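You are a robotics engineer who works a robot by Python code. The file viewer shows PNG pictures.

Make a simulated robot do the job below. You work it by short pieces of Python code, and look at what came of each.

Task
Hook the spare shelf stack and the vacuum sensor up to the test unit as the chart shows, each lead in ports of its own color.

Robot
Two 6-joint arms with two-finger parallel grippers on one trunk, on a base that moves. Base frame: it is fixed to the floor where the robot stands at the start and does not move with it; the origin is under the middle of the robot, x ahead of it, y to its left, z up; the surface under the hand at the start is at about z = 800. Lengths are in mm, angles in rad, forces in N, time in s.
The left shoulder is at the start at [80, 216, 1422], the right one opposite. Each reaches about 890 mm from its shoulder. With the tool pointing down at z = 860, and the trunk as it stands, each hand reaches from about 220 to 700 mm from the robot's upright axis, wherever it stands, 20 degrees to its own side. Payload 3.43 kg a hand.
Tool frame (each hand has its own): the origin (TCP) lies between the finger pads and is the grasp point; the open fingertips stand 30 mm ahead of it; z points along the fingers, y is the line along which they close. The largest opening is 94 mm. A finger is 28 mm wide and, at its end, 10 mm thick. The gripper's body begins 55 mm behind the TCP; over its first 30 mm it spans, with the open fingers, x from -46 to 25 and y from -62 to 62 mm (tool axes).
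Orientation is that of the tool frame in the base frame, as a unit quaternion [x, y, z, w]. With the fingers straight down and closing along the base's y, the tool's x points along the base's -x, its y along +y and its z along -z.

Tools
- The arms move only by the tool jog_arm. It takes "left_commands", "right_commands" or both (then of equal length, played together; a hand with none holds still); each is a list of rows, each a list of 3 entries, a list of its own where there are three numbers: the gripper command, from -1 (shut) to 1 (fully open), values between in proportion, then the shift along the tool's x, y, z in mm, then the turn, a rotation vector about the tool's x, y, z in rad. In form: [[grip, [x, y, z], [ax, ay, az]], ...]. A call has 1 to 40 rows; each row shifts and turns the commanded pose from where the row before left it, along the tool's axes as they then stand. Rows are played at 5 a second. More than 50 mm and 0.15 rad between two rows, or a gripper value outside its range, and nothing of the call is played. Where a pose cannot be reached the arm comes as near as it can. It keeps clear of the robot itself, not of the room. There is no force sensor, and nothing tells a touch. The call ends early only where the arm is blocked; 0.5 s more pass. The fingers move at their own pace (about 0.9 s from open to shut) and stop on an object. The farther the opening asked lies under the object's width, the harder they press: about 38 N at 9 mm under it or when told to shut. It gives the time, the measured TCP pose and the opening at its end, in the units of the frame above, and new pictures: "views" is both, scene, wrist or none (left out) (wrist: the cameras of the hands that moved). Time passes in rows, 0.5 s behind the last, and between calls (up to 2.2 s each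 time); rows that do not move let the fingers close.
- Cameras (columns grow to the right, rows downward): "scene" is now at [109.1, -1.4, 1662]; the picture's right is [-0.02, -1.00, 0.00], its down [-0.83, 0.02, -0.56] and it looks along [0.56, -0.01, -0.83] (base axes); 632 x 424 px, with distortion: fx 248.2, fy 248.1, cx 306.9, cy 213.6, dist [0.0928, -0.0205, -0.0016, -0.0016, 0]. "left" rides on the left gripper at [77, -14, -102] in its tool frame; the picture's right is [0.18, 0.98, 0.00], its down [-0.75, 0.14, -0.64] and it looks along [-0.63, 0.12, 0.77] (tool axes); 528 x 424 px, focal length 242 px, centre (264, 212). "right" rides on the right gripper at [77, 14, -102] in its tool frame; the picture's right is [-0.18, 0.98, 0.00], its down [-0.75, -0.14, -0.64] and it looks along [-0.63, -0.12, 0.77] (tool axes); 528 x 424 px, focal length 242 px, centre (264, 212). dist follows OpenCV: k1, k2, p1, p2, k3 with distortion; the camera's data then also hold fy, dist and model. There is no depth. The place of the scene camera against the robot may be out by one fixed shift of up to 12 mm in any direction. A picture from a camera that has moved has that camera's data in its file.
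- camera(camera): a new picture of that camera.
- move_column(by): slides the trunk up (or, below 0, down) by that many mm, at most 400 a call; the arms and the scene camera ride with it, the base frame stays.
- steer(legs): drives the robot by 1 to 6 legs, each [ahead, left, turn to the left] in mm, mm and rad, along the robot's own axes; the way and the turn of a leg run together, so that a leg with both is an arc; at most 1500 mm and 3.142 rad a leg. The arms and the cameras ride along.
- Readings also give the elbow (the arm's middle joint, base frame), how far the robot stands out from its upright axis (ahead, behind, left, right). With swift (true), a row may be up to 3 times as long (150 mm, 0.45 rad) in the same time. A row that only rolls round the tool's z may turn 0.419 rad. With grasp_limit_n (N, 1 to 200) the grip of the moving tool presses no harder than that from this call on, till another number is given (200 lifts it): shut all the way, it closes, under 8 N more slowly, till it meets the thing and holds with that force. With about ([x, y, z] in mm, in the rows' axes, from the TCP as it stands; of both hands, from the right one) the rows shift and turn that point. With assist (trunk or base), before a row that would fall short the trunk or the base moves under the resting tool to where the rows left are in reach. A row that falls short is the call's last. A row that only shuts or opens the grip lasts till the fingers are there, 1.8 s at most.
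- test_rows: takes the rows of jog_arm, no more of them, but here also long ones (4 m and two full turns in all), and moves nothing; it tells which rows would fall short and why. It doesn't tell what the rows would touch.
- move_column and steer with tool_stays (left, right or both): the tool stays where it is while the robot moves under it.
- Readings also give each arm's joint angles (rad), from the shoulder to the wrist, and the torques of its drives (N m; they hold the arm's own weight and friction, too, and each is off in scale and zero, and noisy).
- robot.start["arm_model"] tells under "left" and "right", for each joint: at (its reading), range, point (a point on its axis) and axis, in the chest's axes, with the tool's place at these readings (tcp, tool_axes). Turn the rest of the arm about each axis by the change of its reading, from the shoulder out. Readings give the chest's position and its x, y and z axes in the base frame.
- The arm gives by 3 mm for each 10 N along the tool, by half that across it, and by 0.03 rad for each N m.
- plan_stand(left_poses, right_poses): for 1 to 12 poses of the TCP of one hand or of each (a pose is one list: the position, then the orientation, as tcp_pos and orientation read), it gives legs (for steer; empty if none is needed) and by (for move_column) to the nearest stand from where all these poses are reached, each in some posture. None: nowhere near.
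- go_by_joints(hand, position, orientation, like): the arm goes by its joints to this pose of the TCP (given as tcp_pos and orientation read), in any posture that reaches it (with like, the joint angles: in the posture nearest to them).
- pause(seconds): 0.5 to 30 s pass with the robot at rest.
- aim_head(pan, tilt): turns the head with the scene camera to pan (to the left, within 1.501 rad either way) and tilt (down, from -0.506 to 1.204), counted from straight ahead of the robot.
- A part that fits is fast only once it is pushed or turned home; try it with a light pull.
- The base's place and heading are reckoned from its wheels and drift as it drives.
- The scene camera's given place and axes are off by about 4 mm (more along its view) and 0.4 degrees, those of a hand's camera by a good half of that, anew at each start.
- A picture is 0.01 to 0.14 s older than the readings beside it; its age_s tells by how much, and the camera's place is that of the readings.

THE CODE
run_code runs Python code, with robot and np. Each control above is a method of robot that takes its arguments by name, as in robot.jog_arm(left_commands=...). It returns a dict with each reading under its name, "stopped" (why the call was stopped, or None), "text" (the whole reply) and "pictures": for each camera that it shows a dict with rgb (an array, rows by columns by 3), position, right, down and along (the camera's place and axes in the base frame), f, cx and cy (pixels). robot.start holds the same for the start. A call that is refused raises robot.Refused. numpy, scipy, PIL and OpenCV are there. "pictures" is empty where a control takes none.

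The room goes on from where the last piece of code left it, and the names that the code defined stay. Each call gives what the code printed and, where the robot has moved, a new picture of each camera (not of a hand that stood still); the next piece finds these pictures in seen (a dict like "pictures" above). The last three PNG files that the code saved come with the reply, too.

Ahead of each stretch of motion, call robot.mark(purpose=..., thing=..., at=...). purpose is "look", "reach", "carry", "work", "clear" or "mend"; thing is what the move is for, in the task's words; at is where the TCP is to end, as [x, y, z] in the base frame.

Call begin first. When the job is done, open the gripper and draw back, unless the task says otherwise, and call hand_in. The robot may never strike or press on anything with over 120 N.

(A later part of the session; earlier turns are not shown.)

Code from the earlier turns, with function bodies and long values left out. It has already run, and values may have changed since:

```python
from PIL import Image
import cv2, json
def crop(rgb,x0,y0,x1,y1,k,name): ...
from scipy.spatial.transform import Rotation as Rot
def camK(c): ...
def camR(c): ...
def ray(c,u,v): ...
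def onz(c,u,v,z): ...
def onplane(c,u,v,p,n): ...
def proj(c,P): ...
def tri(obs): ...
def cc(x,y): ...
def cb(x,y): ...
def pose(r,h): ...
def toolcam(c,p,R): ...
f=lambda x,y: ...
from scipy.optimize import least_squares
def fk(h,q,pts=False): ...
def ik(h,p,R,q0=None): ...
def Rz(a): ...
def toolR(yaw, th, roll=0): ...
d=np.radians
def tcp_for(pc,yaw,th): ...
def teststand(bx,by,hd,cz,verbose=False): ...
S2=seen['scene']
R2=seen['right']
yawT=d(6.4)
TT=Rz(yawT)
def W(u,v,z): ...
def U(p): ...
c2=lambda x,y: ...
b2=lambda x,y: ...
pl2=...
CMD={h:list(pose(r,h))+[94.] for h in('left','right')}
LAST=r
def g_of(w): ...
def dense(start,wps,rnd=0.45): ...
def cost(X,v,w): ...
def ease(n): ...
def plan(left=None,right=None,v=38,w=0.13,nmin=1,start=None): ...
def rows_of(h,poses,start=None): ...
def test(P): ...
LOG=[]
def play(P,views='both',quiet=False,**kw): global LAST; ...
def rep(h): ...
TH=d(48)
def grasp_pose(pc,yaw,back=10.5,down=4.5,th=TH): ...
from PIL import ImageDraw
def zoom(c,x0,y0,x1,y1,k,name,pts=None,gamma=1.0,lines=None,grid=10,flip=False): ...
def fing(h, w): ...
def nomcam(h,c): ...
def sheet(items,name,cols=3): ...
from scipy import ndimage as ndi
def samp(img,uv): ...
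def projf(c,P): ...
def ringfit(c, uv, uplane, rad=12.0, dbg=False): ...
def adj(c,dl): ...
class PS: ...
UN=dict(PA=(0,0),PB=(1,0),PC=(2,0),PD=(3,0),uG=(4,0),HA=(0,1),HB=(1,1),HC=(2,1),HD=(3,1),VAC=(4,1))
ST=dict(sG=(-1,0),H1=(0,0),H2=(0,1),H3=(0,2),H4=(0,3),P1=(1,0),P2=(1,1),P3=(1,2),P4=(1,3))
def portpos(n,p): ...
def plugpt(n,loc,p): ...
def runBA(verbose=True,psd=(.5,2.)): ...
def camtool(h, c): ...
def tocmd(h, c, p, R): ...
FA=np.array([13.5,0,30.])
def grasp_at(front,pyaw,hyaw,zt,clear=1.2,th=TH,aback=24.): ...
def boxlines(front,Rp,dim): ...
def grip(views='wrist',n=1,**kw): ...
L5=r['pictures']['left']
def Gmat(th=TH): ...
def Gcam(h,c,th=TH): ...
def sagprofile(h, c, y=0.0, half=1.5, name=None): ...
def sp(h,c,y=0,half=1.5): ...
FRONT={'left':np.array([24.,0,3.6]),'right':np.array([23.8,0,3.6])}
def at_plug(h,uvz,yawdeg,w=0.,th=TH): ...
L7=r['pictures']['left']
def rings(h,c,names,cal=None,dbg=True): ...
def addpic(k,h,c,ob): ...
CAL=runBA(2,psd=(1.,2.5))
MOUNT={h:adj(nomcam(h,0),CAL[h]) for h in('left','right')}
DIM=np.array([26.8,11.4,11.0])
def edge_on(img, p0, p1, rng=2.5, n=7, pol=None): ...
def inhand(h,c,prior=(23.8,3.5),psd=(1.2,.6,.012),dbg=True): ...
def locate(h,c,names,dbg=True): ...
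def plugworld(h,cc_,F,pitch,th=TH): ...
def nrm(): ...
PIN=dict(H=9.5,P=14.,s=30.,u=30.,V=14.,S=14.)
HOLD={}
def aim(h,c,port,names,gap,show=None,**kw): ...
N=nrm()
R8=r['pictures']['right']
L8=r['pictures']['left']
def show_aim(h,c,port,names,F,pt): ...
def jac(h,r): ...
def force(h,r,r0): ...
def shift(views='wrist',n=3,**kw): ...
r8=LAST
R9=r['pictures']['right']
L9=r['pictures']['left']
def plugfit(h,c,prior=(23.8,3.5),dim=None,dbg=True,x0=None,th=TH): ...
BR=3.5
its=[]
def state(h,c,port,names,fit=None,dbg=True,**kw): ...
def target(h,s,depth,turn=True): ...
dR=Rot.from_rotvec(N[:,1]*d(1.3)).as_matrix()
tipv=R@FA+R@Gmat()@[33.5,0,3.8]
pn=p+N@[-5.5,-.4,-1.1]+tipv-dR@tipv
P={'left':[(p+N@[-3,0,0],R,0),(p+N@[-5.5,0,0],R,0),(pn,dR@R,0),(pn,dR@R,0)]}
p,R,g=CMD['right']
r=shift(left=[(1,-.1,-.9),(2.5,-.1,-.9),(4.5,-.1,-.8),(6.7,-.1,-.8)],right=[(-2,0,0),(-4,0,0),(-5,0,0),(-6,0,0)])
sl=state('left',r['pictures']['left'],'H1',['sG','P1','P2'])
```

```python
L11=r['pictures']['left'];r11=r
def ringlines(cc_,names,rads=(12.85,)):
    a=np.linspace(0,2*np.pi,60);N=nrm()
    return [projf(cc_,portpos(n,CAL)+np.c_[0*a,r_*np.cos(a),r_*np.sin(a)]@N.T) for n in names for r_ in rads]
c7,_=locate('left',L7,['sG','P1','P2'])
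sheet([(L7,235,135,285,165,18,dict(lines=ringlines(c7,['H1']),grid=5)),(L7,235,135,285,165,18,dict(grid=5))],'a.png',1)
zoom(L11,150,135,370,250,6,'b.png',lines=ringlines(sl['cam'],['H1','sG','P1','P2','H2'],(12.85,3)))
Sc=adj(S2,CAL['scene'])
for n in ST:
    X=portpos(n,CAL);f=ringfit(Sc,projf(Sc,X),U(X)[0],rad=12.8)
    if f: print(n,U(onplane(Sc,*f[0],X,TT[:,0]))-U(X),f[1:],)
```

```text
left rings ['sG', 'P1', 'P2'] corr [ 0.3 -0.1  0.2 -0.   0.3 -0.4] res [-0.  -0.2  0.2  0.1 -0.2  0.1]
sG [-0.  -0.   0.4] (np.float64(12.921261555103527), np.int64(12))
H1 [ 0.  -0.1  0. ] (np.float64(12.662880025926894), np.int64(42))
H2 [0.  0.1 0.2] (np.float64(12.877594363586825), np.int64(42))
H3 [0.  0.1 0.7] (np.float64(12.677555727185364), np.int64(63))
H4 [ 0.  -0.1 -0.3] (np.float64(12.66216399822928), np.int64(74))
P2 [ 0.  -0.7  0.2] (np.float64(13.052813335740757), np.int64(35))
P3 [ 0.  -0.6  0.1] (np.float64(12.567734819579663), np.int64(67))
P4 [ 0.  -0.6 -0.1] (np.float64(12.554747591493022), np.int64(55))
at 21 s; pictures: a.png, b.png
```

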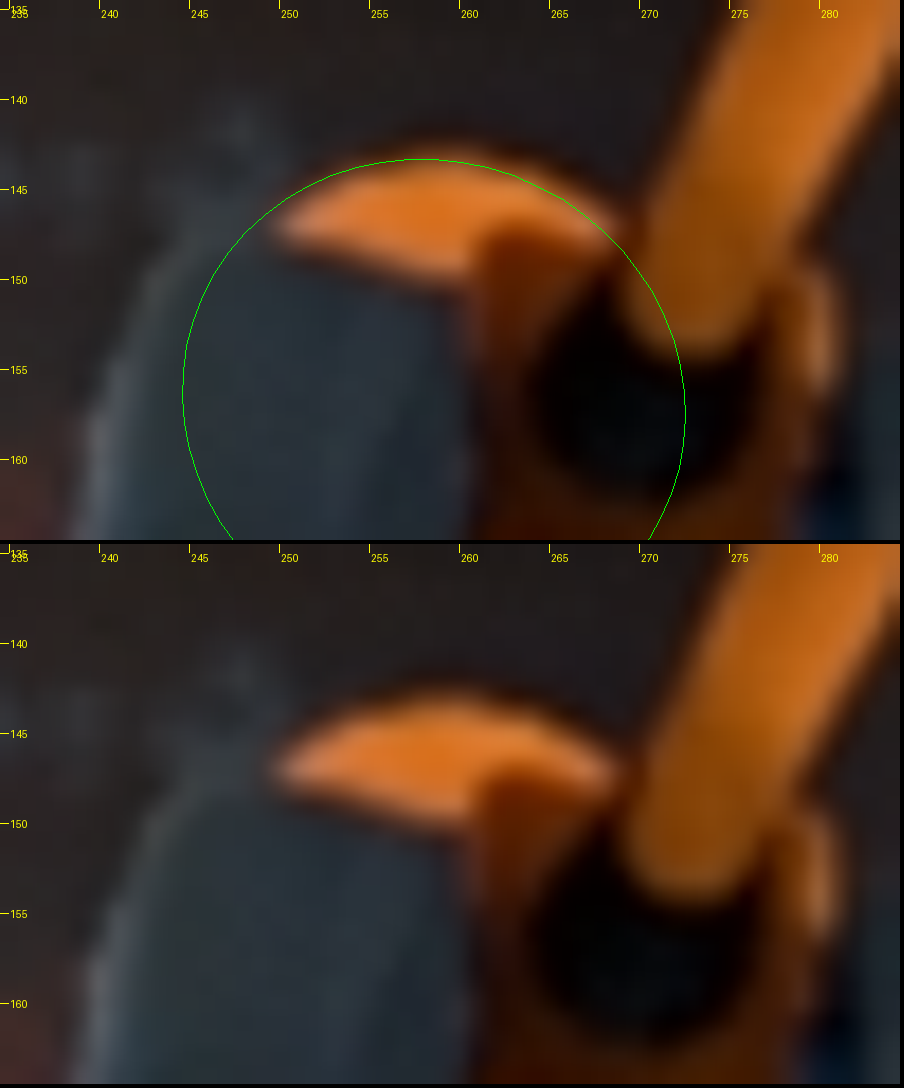

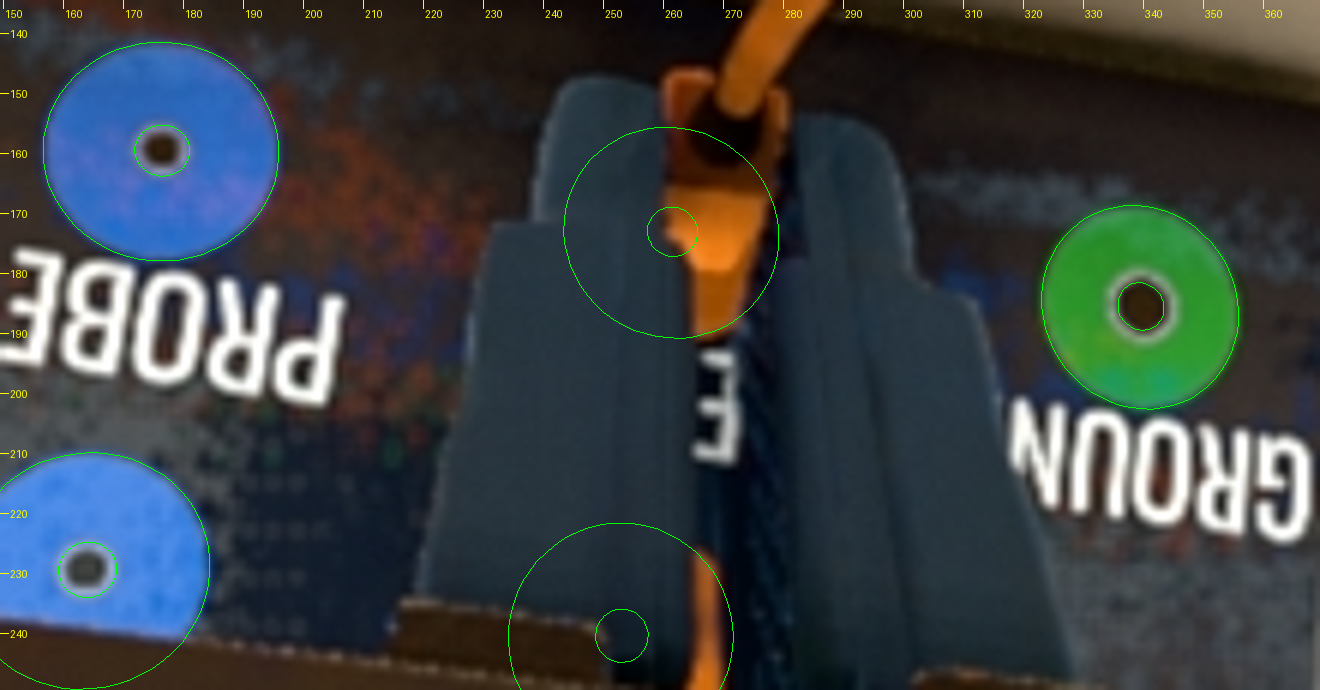

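```python
p,R,g=CMD['left'];P={'left':[(p+N@w,R,0) for w in([.5,.3,.4],[1.5,.5,.6],[2.5,.5,.6],[3.5,.5,.6])]}
p,R,g=CMD['right'];P['right']=[(p+N@[2,0,0],R,0),(p+N@[2.2,0,0],R,0),(p+N@[2.2,0,0],R,24),(p+N@[2.2,0,0],R,24)]
r=play(P,views='wrist')
for h in('left','right'): print(h,'force',force(h,r,r8))
sl=state('left',r['pictures']['left'],'H1',['sG','P1','P2'])
sheet([(r['pictures']['right'],215,125,310,215,7,dict(gamma=.8)),(r['pictures']['left'],225,125,310,215,7,dict(gamma=.8,lines=sl['ln']))],'a.png',2)
```

```text
11 left t 22.5 uvz [751.1 -14.7 864.2] meas-cmd [-3.9  0.7  0.7] mrad [ 3.8 10.1  5.1] w 10.7 tq [0.64, 15.27, -0.15, 7.8, -0.63, 2.41, 0.05] chest 1386.1
11 right t 22.5 uvz [ 784.3 -282.6  919.4] meas-cmd [ 1.2 -0.  -1.3] mrad [-1.5  3.8  2.3] w 23.7 tq [0.15, 15.49, 0.08, 6.77, -0.07, 1.09, -0.08] chest 1386.1
left force [ 9.7 -0.7 -1.3]
right force [-0.2 -0.1  0.6]
left front [23.99, 0.11, 4.43] roll,pitch,yaw [-2.7  0.1  0.6] res [-0.4 -0.1 -0.4  0.1 -0.2  1.7  0.9 -0.3  0.2 -0.5 -1.  -0.8 -0.5  0.   0.8] grad [37, 45, 34, 53, 49, 49, 59, 69, 25, 26, 25, 24, 20, 17, 21]
left rings ['sG', 'P1', 'P2'] corr [-0.7 -0.3  0.1 -0.  -0.7  2.1] res [-0.   0.4 -0.1 -0.2  0.3 -0.2]
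   left H1 TIP [2.4, 1.03, 0.97] face gap 7.1 yaw,pitch deg [0.9 0.1] nrings 3
at 23 s; pictures: scene, right, a.png
```

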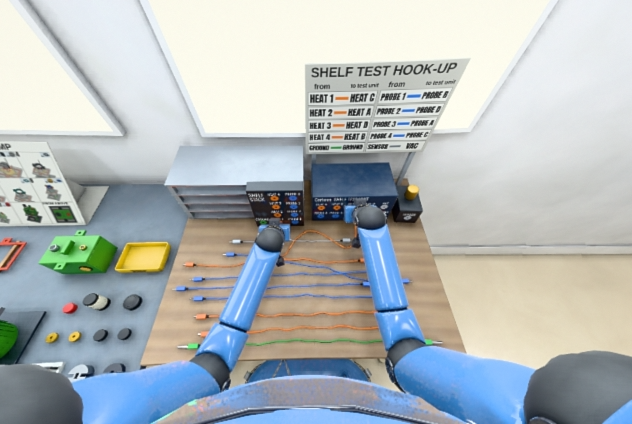

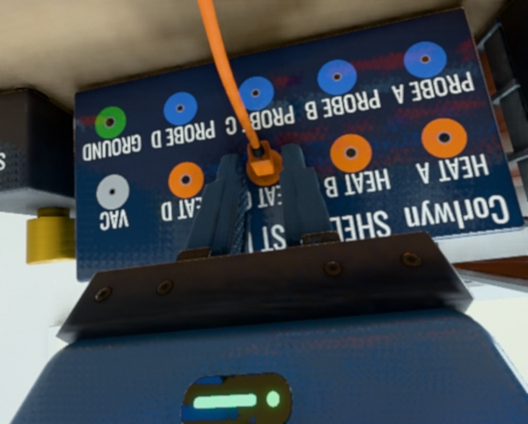

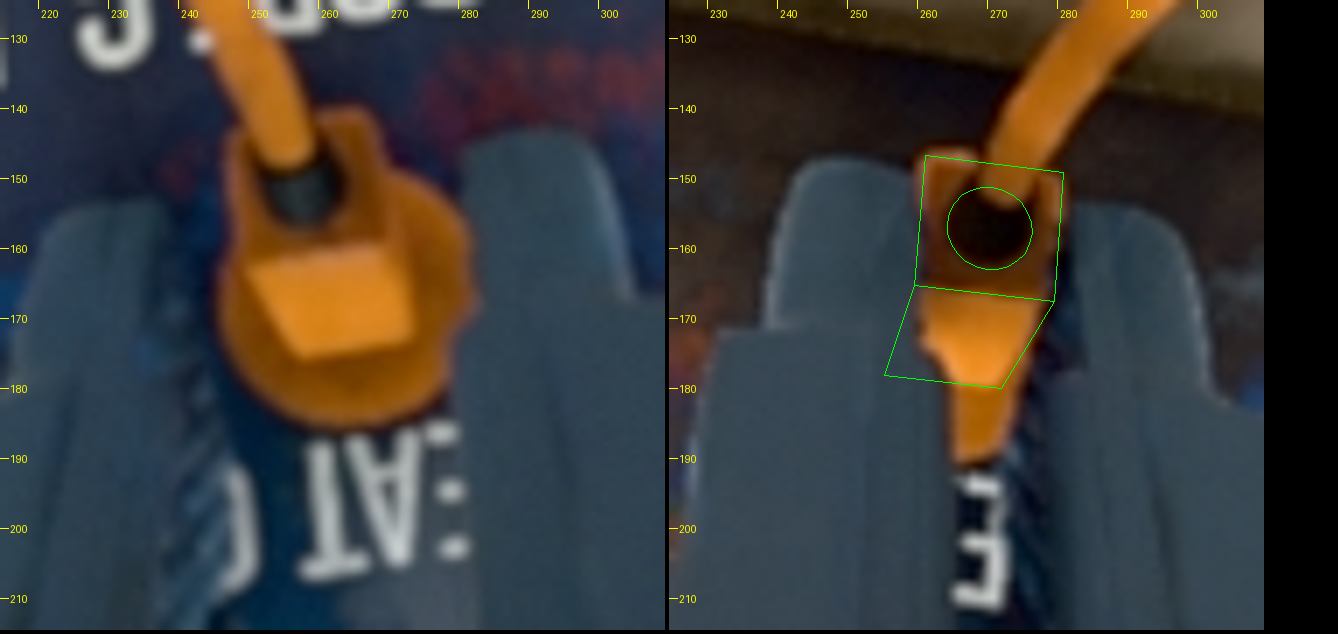

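```python
R12=r['pictures']['right']
r=shift(left=[(2,0,0),(4,0,0),(5.5,0,0)])
print('force',force('left',r,r8))
sl=state('left',r['pictures']['left'],'H1',['sG','P1','P2'])
```

```text
12 left t 23.4 uvz [755.3 -14.1 864.1] meas-cmd [-5.2  1.3  0.6] mrad [ 5.  10.   7.7] w 10.7 tq [-0.42, 16.69, -0.13, 7.17, -0.43, 2.61, 0.09] chest 1386.8
force [12.2 -2.4 -3.5]
left front [24.17, -0.13, 4.27] roll,pitch,yaw [-1.8 -0.2  0.3] res [-0.6 -0.2 -0.2  0.2 -0.5 -0.   0.3  0.1  0.5 -0.4 -0.7 -0.9 -0.5 -0.   0.7] grad [34, 42, 35, 51, 55, 63, 55, 68, 22, 23, 23, 25, 21, 18, 25]
left rings ['sG', 'P1', 'P2'] corr [ 0.7  0.2 -0.7  0.1  0.1  0.7] res [ 0.1  0.2 -0.2 -0.2  0.4  0.1]
   left H1 TIP [6.73, 0.77, 0.76] face gap 2.77 yaw,pitch deg [ 0.6 -0.2] nrings 3
at 23 s; pictures: scene, left
```

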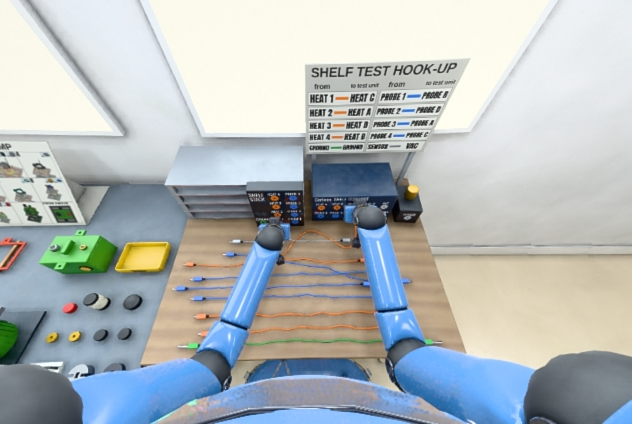

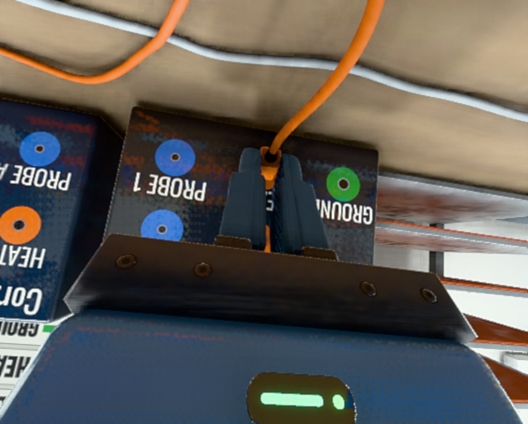

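```python
r=shift(left=[(1.5,0,0),(2.5,0,0)])
print('force',force('left',r,r8))
sl=state('left',r['pictures']['left'],'H1',['sG','P1','P2'])
```

```text
13 left t 24.0 uvz [755.5 -14.  864.2] meas-cmd [-7.5  1.4  0.7] mrad [ 2.3 16.5  4.4] w 10.7 tq [1.47, 18.59, -0.22, 7.08, -0.67, 3.3, 0.03] chest 1386.5
force [19.2 -1.5 -6.8]
left front [24.2, -0.15, 4.28] roll,pitch,yaw [-1.7 -0.2  0.2] res [-0.6 -0.4 -0.1  0.1 -0.5 -0.2  0.3  0.1  0.5 -0.5 -0.8 -0.8 -0.7 -0.2  0.7] grad [34, 41, 33, 51, 53, 61, 52, 68, 23, 23, 23, 23, 20, 18, 23]
left rings ['sG', 'P1', 'P2'] corr [ 1.3  0.1 -0.3 -0.2  0.3  2.8] res [ 0.   0.4 -0.1 -0.3  0.2 -0.2]
   left H1 TIP [6.74, 0.77, 0.74] face gap 2.76 yaw,pitch deg [ 0.4 -0.4] nrings 3
at 24 s; pictures: scene
```

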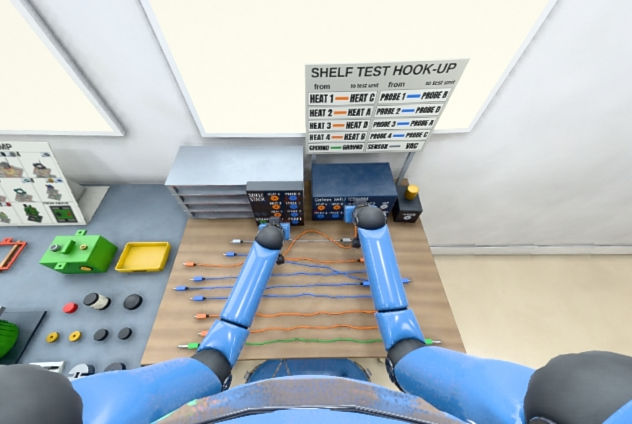

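```python
r=shift(left=[(-3.5,0,0),(-7,0,0),(-9.5,0,0)])
print('force',force('left',r,r8))
sl=state('left',r['pictures']['left'],'H1',['sG','P1','P2'])
S=robot.camera(camera='scene')['pictures']['scene']
zoom(S,215,200,435,310,6,'a.png',grid=20)
```

```text
14 left t 24.9 uvz [755.1 -14.  863.7] meas-cmd [1.6 1.5 0.2] mrad [2.4 3.8 2.5] w 10.7 tq [-1.06, 11.31, -0.22, 6.75, -0.18, 1.38, 0.1] chest 1385.9
force [ 2.3 -1.6 -0.7]
left front [24.19, -0.14, 4.28] roll,pitch,yaw [-1.6 -0.1  0.2] res [-0.6 -0.3 -0.2 -0.1 -0.3 -0.1  0.3  0.2  0.3 -0.4 -0.9 -0.9 -0.7 -0.2  0.7] grad [41, 51, 41, 59, 60, 68, 60, 77, 27, 26, 27, 25, 23, 22, 27]
left rings ['sG', 'P1', 'P2'] corr [-0.  -0.9 -0.4  0.4 -0.3  1.7] res [ 0.   0.3 -0.1 -0.2  0.2 -0.1]
   left H1 TIP [6.65, 0.74, 0.81] face gap 2.85 yaw,pitch deg [0.4 0.3] nrings 3
at 25 s; pictures: scene, right, a.png
```

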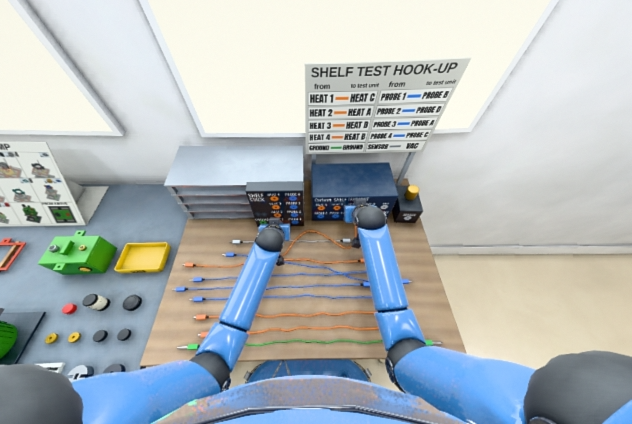

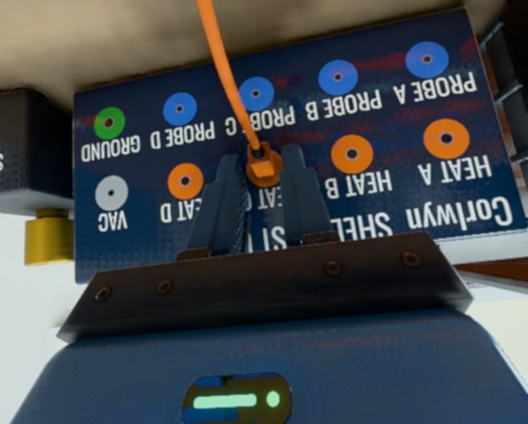

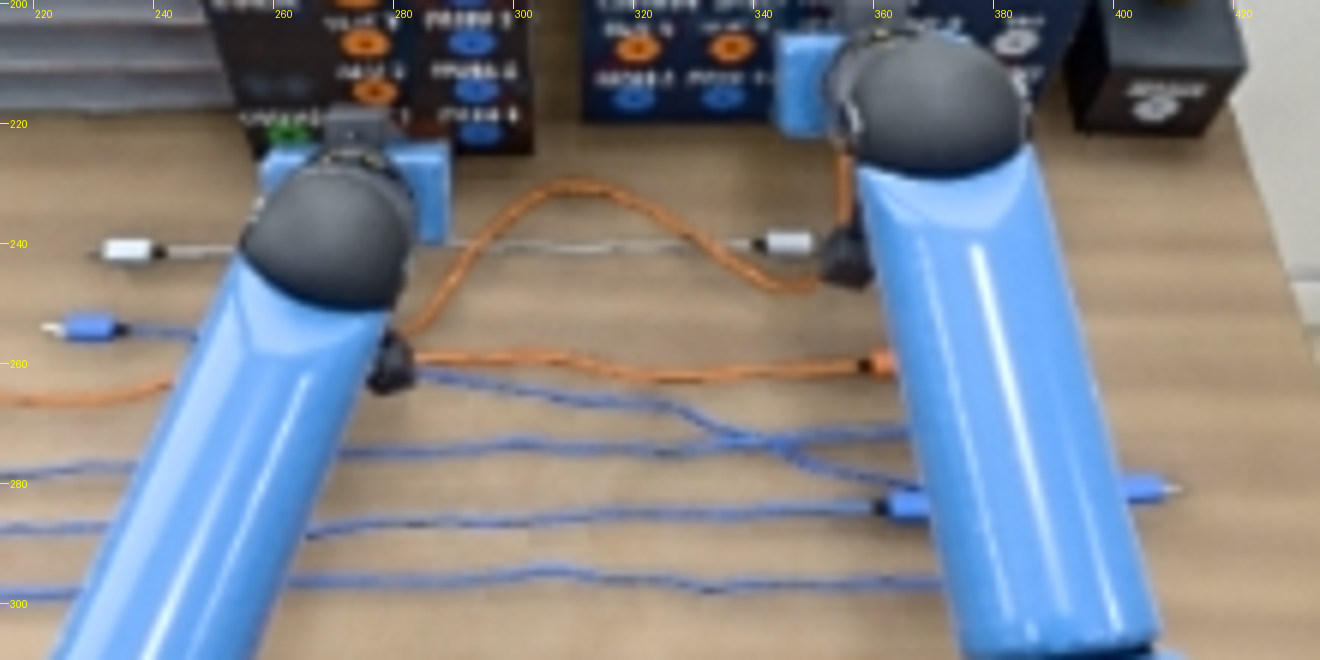

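```python
r=shift(left=[(-1.5,0,0),(-2.7,0,0)])
print('force',force('left',r,r8))
sl=state('left',r['pictures']['left'],'H1',['sG','P1','P2'])
```

```text
15 left t 25.4 uvz [756.7 -14.  863.4] meas-cmd [ 5.8  1.4 -0.1] mrad [ 4.2 -5.2  7.7] w 10.7 tq [-2.34, 8.24, -0.17, 6.08, 0.33, 0.36, 0.07] chest 1386.4
force [-5.4 -2.3  0.9]
left front [24.22, -0.16, 4.3] roll,pitch,yaw [-2.2  0.   0.2] res [-0.6 -0.3 -0.   0.  -0.5 -0.2  0.3  0.1  0.5 -0.3 -0.8 -0.7 -0.5 -0.2  0.7] grad [43, 51, 41, 57, 59, 65, 60, 78, 28, 28, 28, 29, 25, 22, 29]
left rings ['sG', 'P1', 'P2'] corr [ 0.6 -0.3  0.2  0.   0.2  1.2] res [ 0.   0.2 -0.1 -0.1  0.2 -0.2]
   left H1 TIP [6.58, 0.73, 0.91] face gap 2.91 yaw,pitch deg [0.6 0.8] nrings 3
at 25 s; pictures: scene
```

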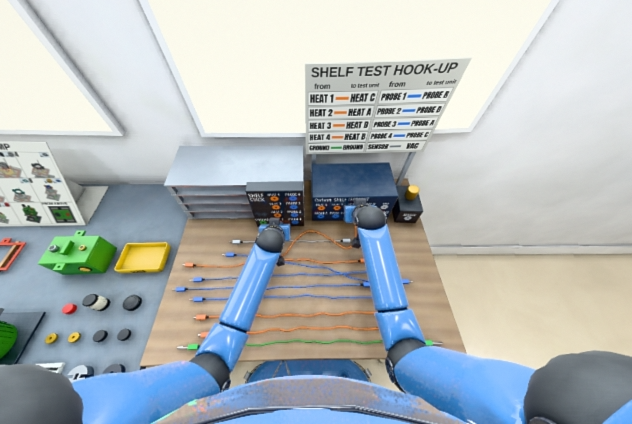

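```python
zt=CAL['zt'][0]
R2c=adj(adj(R2,CAL['R2']),CAL['right'])
print([U(onz(R2c,*p,zt+11)) for p in[(466,66.3),(498.3,60),(493.5,74.3),(462.3,80)]])
Sc=adj(adj(S2,CAL['S2']),CAL['scene'])
PL={n:[onz(Sc,*c2(*p),zt+7) for p in ps] for n,ps in pl2.items()}
for n in PL: print(n,U(PL[n][0]),U(PL[n][1]))
def hover(pc,pyaw,w=26.,up=42,back=20,th=TH):
    p,R=grasp_at(np.array(pc)+Rz(pyaw)@[13.4,0,0],pyaw,pyaw,zt,th=th);return (p+Rz(pyaw)@[-back,0,up],R,w)
def backoff(h,dist=45,w=24.):
    p,R,g=CMD[h];return (p-R[:,2]*dist,R,w)
hL=hover(W(645.5,283.2,0),yawT+1.51);hR=hover(W(730.5,-266,0),yawT-np.pi/2)
robot.mark(purpose='clear',thing='first orange lead',at=backoff('left')[0].round().tolist())
p,R,g=CMD['left'];p=p+N@[3.5,.8,0]
play({'left':[(p,R,0),(p,R,24),(p,R,24),(p,R,24)]},views='none',quiet=True)
bl=backoff('left',55);br=backoff('right',55)
P=plan(left=[bl,(W(675,130,935),toolR(yawT+d(50),TH),26),hL],right=[br,(W(722,-240,945),toolR(yawT-d(55),TH),26),hR])
test(P)
robot.mark(purpose='reach',thing='right plug of the white lead, and left plug of the second orange lead',at=hR[0].round().tolist())
r=play(P)
```

```text
[array([ 723.6, -275.5,  811.8]), array([ 723.4, -249.1,  811.8]), array([ 734.9, -248.5,  811.8]), array([ 734.9, -274.9,  811.8])]
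o1 [763.8 157.6 807.8] [ 766.3 -443.5  807.8]
w [731.  139.6 807.8] [ 731.3 -262.6  807.8]
b1 [679.4 154.4 807.8] [ 577.2 -434.5  807.8]
o2 [645.7 282.6 807.8] [ 650.3 -315.7  807.8]
b2 [593.4 242.3 807.8] [ 613.3 -357.8  807.8]
b3 [563.8 287.3 807.8] [ 568.1 -313.3  807.8]
b4 [530.1 225.9 807.8] [ 526.8 -375.7  807.8]
o3 [477.2 203.2 807.8] [ 483.8 -396.6  807.8]
o4 [430.5 178.1 807.8] [ 440.7 -422.1  807.8]
g [401.2 206.  807.8] [ 402.9 -453.5  807.8]
15 rows: every row is in reach
17 left t 30.7 uvz [644.  243.5 875.5] meas-cmd [0.9 0.9 0.2] mrad [ 0.2 -1.7 -3.1] w 25.9 tq [-0.11, 10.15, -0.05, 5.8, -0.83, 0.27, 0.05] chest 1387.3
17 right t 30.7 uvz [ 731.5 -224.1  875.3] meas-cmd [1.  1.2 0. ] mrad [-2.5  3.3 -0.8] w 25.9 tq [-0.14, 22.46, 0.08, 5.8, -0.66, -0.5, -0.08] chest 1387.3
at 31 s; pictures: scene, right, left
```

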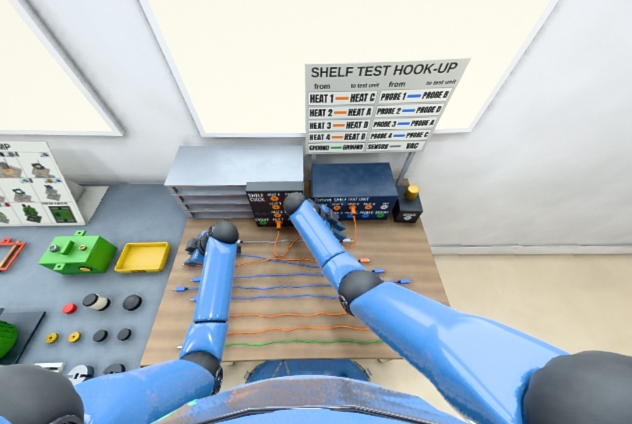

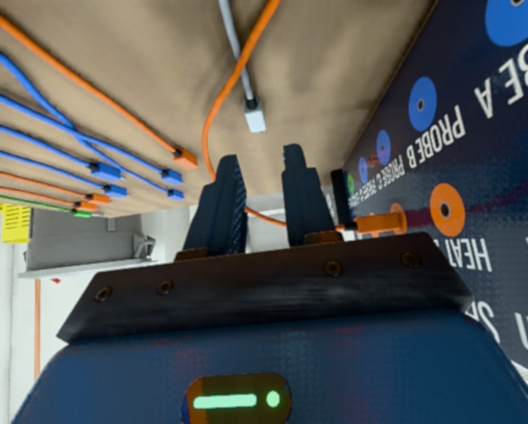

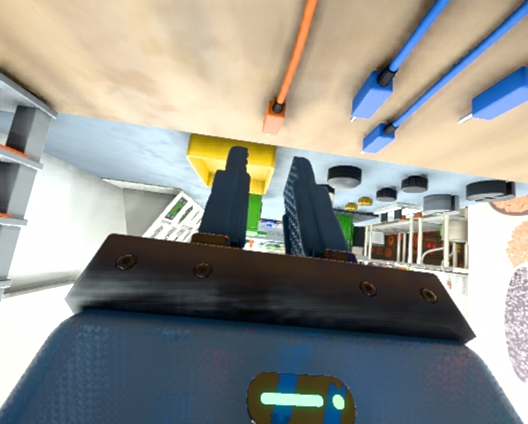

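```python
OFF=W(.8,1.0,-.8)
def estcam(h,r=None,c=None):
    r=r or LAST;c=c or r['pictures'][h]
    p1,R1=camtool(h,adj(c,CAL[h]));p2,R2_=pose(r,h);p3,R3_=CMD[h][0]+OFF,CMD[h][1]
    p=.3*p1+.25*p2+.45*p3;R=Rot.from_matrix([R1,R2_,R3_]).mean([.35,.35,.3]).as_matrix()
    m=MOUNT[h];o=dict(m);o['position']=p+R@m['position'];o['right'],o['down'],o['along']=(R@camR(m)).T;o['rgb']=c['rgb'];return o
def tablefit(cam,front,yaw,dim=None,dbg=True,search=6):
    L,Wd,H=dim if dim is not None else DIM;w=Wd/2;t=H/2;img=cam['rgb'];z=zt+t
    E=[]
    for y in(-3.5,0,3.5): E+=[([-L,y-1.5,t],[-L,y+1.5,t],.35),([0,y-1.5,t],[0,y+1.5,t],.5)]
    for x in(-4.5,-13.4,-22):
        for s in(-1,1): E.append(([x-3,s*w,t],[x+3,s*w,t],.4))
    for s in(-1,1): E.append(([-L,s*w,-2],[-L,s*w,3.5],.7))
    A=np.array([e[:2] for e in E])
    def P_(x): return projf(cam,np.array([x[0],x[1],z])+A@Rz(x[2]).T)
    Gm=np.sqrt(sum(ndi.gaussian_gradient_magnitude(img[...,k].astype(float),.9)**2 for k in range(3)))
    best=(-1,None);tt=np.linspace(0,1,3)[None,:,None]
    for dy in np.radians(np.arange(-search*1.5,search*1.5+.1,3)):
        for a in np.arange(-search*1.5,search*1.5+.1,1.):
            for b in np.arange(-search,search+.1,.6):
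                ctr=np.array(front[:2])+(Rz(yaw)@[a-13.4,b,0])[:2]+(Rz(yaw+dy)@[13.4,0,0])[:2];x=np.r_[ctr,yaw+dy];q=P_(x);q=(q[:,:1]*(1-tt)+q[:,1:]*tt).reshape(-1,2)
                sc=np.sqrt(ndi.map_coordinates(Gm,[q[:,1],q[:,0]],order=1)).sum()
                if sc>best[0]: best=(sc,x)
    x=best[1]
    for it in range(2):
        M=[edge_on(img,*q,rng=(1.5,1.)[it],n=5) for q in P_(x)]
        s=least_squares(lambda x:[(q.mean(0)-m[2])@m[3]/e[2]*min(1,m[1]/12) for q,m,e in zip(P_(x),M,E)],x,loss='soft_l1',f_scale=1.5);x=s.x
    F=np.array([x[0],x[1],z])
    if dbg: print('plug front',U(F),'yaw',round(np.degrees(x[2]-yawT),1),'res',s.fun)
    return F,x[2],[projf(cam,l) for l in boxlines(F,Rz(x[2]),(L,Wd,H))]
def around(c,ln,m=14,k=9,**kw):
    q=np.vstack(ln);x,y=q.mean(0).astype(int);return (c,x-30,y-30,x+30,y+30,k,dict(lines=ln,grid=0,**kw))
cR=estcam('right');fR=tablefit(cR,W(729.5,-275.5,0),yawT-np.pi/2)
cL=estcam('left');fL=tablefit(cL,W(646.3,296.5,0),yawT+1.51)
sheet([around(cR,fR[2]),around(cL,fL[2])],'a.png',2)
```

```text
plug front [ 728.3 -273.6  806.3] yaw -92.5 res [-0.3 -0.6  1.4 -1.2  0.5 -0.8 -0.   0.5 -0.5 -0.  -0.5 -0.2  1.4  0.5]
plug front [645.4 296.3 806.3] yaw 85.3 res [-0.6  0.2 -0.3  0.2  1.2 -0.4 -2.5  0.3  0.7  0.9 -0.4  0.8 -0.6 -0.6]
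at 31 s; pictures: a.png
```

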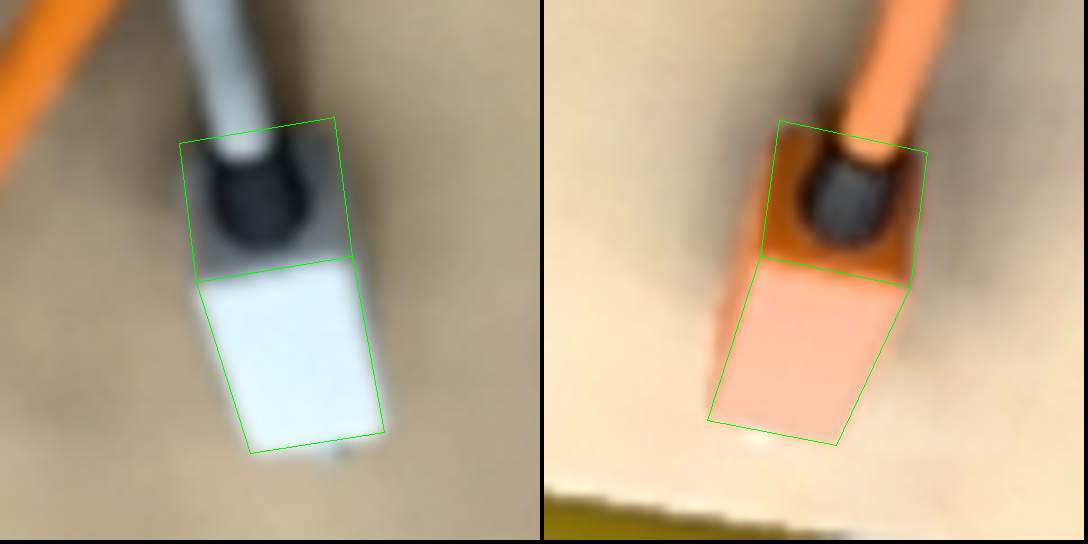

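```python
CLEAR=1.8
def pick(fits,cams,th=None,aback=25.,hyaw=None,w=24.):
    W_={}
    for h,f in fits.items():
        t_=(th or {}).get(h,TH);hy=(hyaw or {}).get(h,f[1])
        p,R=grasp_at(f[0],f[1],hy,zt,clear=CLEAR,th=t_,aback=aback);p,R=tocmd(h,cams[h],p,R)
        ww=w[h] if isinstance(w,dict) else w
        W_[h]=[(p+Rz(hy)@[-3,0,14],R,ww),(p,R,ww)];THH[h]=t_
    P=plan(v=18,**W_)
    for h in P: p,R,g=P[h][-1];P[h]+=[(p,R,g),(p,R,0.)]
    return play(P,views='wrist')
THH={'left':TH,'right':TH}
def plugfit(h,c,prior=(25,0,3.7,0,0,0),sd=(2.,.5,.35,.08,.02,.012),dim=None,dbg=True):
    g=Gcam(h,c,THH[h]);L,Wd,H=dim if dim is not None else DIM;sg=1 if h=='right' else -1;w=Wd/2;t=H/2
    E=[]
    for y in(-3.3,0,3.3): E.append(([-L,y-1.2,t],[-L,y+1.2,t],.3))
    for y in(-1.3,-3.5): E.append(([0,sg*y-.9,t],[0,sg*y+.9,t],.4))
    for x in(-6,-12,-18): E.append(([x-2.5,-sg*w,t],[x+2.5,-sg*w,t],.6))
    for a in np.radians([0,30,60,90,120,150,180]):
        E.append(([-L,BR*np.cos(a-.2),BR*np.sin(a-.2)],[-L,BR*np.cos(a+.2),BR*np.sin(a+.2)],.6))
    def T_(x): return np.array(x[:3]),Rot.from_euler('xyz',[x[3],-x[4],x[5]]).as_matrix()
    pr=np.array(prior,float);sd=np.array(sd);x=pr.copy()
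    for it in range(3):
        F,Rp=T_(x);M=[edge_on(c['rgb'],*projf(g,F+np.array(e[:2])@Rp.T),rng=(2.2,1.3,1.)[it],n=5) for e in E]
        def res(x):
            F,Rp=T_(x)
            return np.r_[[(projf(g,F+Rp@np.mean(e[:2],0))-m[2])@m[3]/e[2]*min(1,m[1]/12) for e,m in zip(E,M)],(x-pr)/sd]
        s=least_squares(res,x,loss='soft_l1',f_scale=1.5);x=s.x
    F,Rp=T_(x);XH[h]=x
    if dbg: print(h,'in hand',np.round(F,2).tolist(),'roll,pitch,yaw',np.degrees(x[3:]),'maxres',round(np.abs(s.fun[:-6]).max(),1),'grad',[int(m[1]) for m in M][:8])
    a=np.linspace(0,2*np.pi,25)
    return F,Rp,[projf(g,l) for l in boxlines(F,Rp,(L,Wd,H))]+[projf(g,F+np.c_[np.full(25,-L),BR*np.cos(a),BR*np.sin(a)]@Rp.T)]
XH={};X0={}
def held(r,hs,name='a.png',**kw):
    its=[]
    for h in hs:
        c=r['pictures'][h];F,Rp,ln=plugfit(h,c,**kw);X0[h]=XH[h].copy();FRONT[h]=F;its+= [around(c,ln,gamma=.8),around(c,[l*0+l.mean(0) for l in ln],gamma=.8)]
    sheet(its,name,2)
robot.mark(purpose='reach',thing='right plug of the white lead',at=grasp_at(fR[0],fR[1],fR[1],zt)[0].round().tolist())
r=pick({'right':fR},{'right':cR});held(r,['right'])
```

```text
18 right t 32.6 uvz [ 729.9 -240.1  833.2] meas-cmd [ 1.1 -0.  -1.4] mrad [ 1.4  4.4 -1.7] w 10.7 tq [-0.16, 23.04, 0.02, 5.35, -0.49, -0.46, -0.07] chest 1387.3
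right in hand [25.54, -0.2, 3.85] roll,pitch,yaw [ 0.8  0.1 -0.6] maxres 1.7 grad [57, 77, 61, 42, 36, 73, 70, 87]
at 33 s; pictures: scene, right, a.png
```

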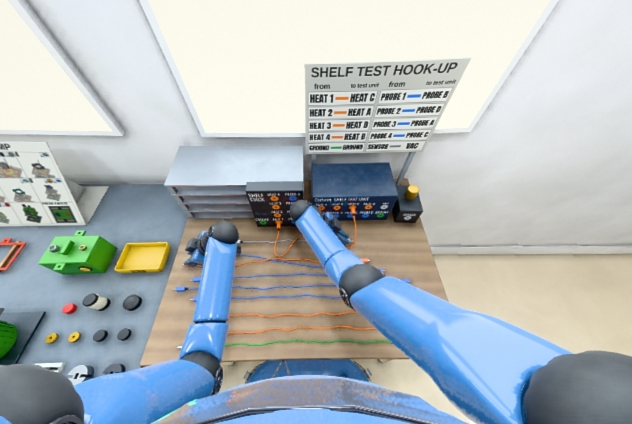

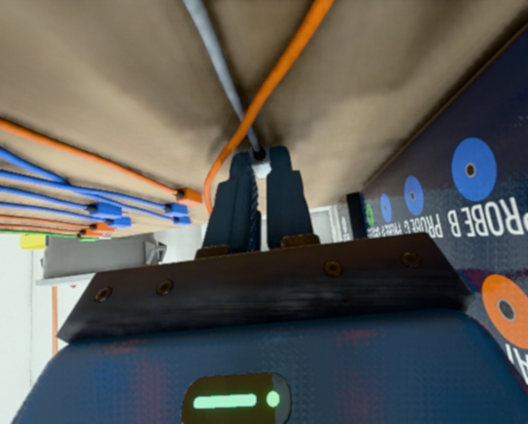

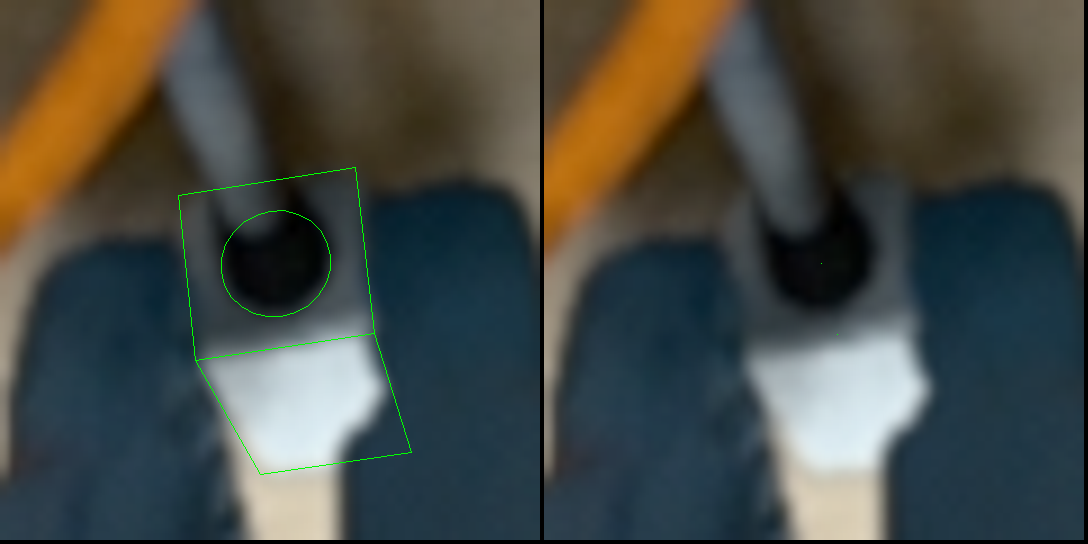

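```python
ch=cR
print([U(onplane(ch,*p,W(0,-285,0),TT[:,1])) for p in[(345,226),(285,222),(245,208),(213,178),(204,140)]])
wr=[at_plug('right',(700,-268,835),-92),at_plug('right',(662,-290,856),-95),at_plug('right',(668,-430,862),-90),at_plug('right',(690,-600,900),-85),at_plug('right',(705,-725,985),-80)]
P=plan(right=wr,v=30);test(P)
robot.mark(purpose='carry',thing='white lead, drawn out from under the orange loop',at=wr[-1][0].round().tolist())
r=play(P)
zoom(r['pictures']['scene'],215,200,475,320,5,'a.png',grid=20)
```

```text
[array([ 781.9, -285. ,  890.9]), array([ 739. , -285. ,  882.1]), array([ 709.6, -285. ,  867.1]), array([ 686.3, -285. ,  839.1]), array([ 681.6, -285. ,  805.6])]
20 rows: every row is in reach
19 right t 37.1 uvz [ 699.4 -688.5 1012.6] meas-cmd [0.4 1.5 0.1] mrad [-3.8  7.4  2.6] w 10.7 tq [-0.37, 21.49, 0.04, 6.33, -0.64, 0.83, -0.03] chest 1387.3
at 37 s; pictures: scene, right, a.png
```

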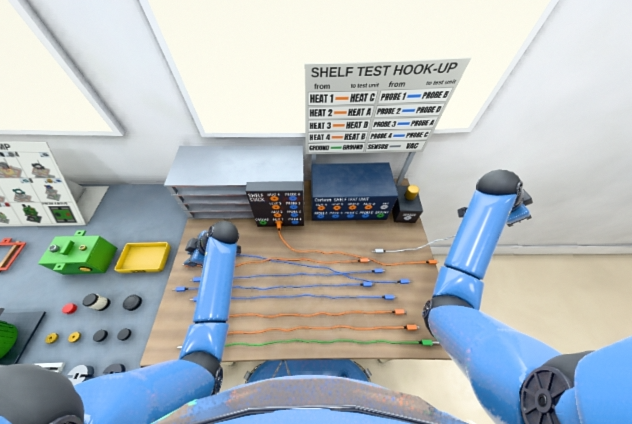

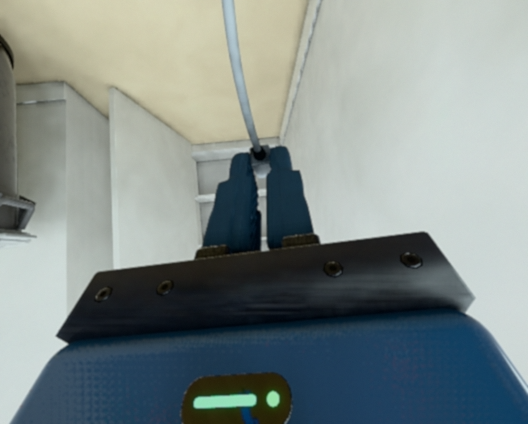

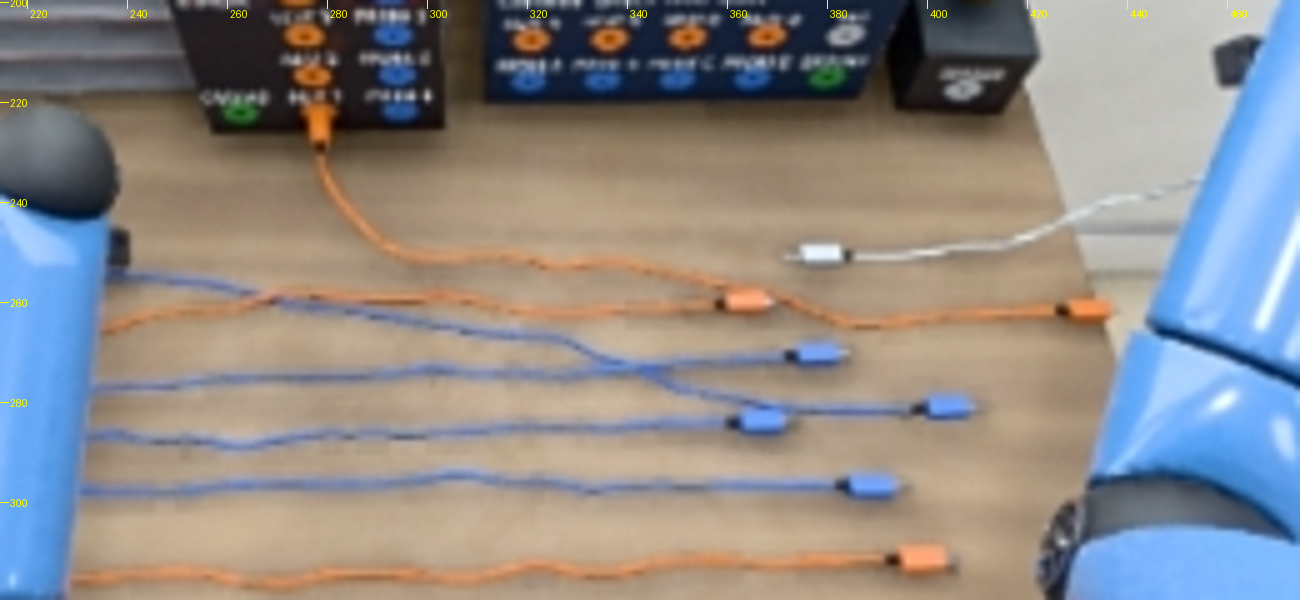

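```python
def scenecam(c):
    cc_=adj(c,CAL['scene']);ob={}
    for n in list(ST)+list(UN)+['SEN']:
        X=portpos(n,CAL);f=ringfit(cc_,projf(cc_,X),U(X)[0],rad=12.8)
        if f and f[2]>25: ob[n]=f[0]
    s=least_squares(lambda x:np.r_[np.concatenate([(projf(adj(cc_,x),portpos(n,CAL))-q)/.25 for n,q in ob.items()]+[[]]),x/[1.2,1.2,1.2,2,2,2]],np.zeros(6),loss='soft_l1')
    cc_=adj(cc_,s.x);return cc_,{n:(q-projf(cc_,portpos(n,CAL))).round(1).tolist() for n,q in ob.items()}
def topview(cam,name,z=None,u=(380,860),v=(330,-600),k=1.5,marks=None,gamma=1):
    z=zt+3 if z is None else z
    uu=np.arange(u[1],u[0],-1/k);vv=np.arange(v[0],v[1],-1/k);V,Uu=np.meshgrid(vv,uu)
    Pw=np.stack([Uu,V,np.full_like(V,z)],-1)@TT.T
    q=(Pw-cam['position'])@camR(cam);x=q[...,0]/q[...,2];y=q[...,1]/q[...,2];K,dd=camK(cam);r2=x*x+y*y;f=1+dd[0]*r2+dd[1]*r2*r2
    xd=x*f+2*dd[2]*x*y+dd[3]*(r2+2*x*x);yd=y*f+dd[2]*(r2+2*y*y)+2*dd[3]*x*y
    a=cv2.remap(cam['rgb'],(K[0,0]*xd+K[0,2]).astype('f'),(K[1,1]*yd+K[1,2]).astype('f'),cv2.INTER_CUBIC);a[q[...,2]<=0]=0
    im=Image.fromarray((255*(a/255.)**gamma).astype(np.uint8));D=ImageDraw.Draw(im)
    for t in range(-700,400,50):
        X=(v[0]-t)*k;D.line([X,0,X,10],fill='yellow');D.text((X+2,10),str(t),fill='yellow')
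        for s in range(350,900,50): Y=(u[1]-s)*k;D.ellipse([X-1,Y-1,X+1,Y+1],fill='black')
    for t in range(350,900,50): Y=(u[1]-t)*k;D.line([0,Y,10,Y],fill='yellow');D.text((12,Y-5),str(t),fill='yellow')
    im.save(name)
S9=r['pictures']['scene'];sc,res_=scenecam(S9);print(res_)
topview(sc,'a.png');topview(sc,'b.png',u=(540,760),v=(-200,-600),k=3.2)
sheet([(LOG[17][0]['pictures']['scene'],255,195,305,245,10),(S9,255,195,305,245,10)],'c.png',2)
F,Rp,ln=plugfit('right',r['pictures']['right'],prior=X0['right'],sd=(.5,.5,.5,.08,.03,.015))
```

```text
{'H2': [-0.1, 0.0], 'H3': [-0.2, -0.1], 'H4': [-0.1, 0.1], 'P1': [0.0, 0.1], 'P2': [0.1, -0.0], 'P3': [0.1, -0.0], 'P4': [0.1, 0.0], 'PA': [0.1, -0.0], 'PB': [0.0, -0.0], 'PC': [0.0, -0.0], 'PD': [-0.1, -0.0], 'HA': [0.0, 0.0], 'HB': [0.1, 0.0], 'HC': [0.0, -0.0], 'HD': [0.1, -0.1], 'VAC': [0.0, -0.0], 'SEN': [-0.2, 0.1]}
right in hand [25.62, -0.28, 4.22] roll,pitch,yaw [10.9  2.1 -1.1] maxres 3.4 grad [15, 21, 29, 33, 27, 75, 55, 33]
at 37 s; pictures: a.png, b.png, c.png
```

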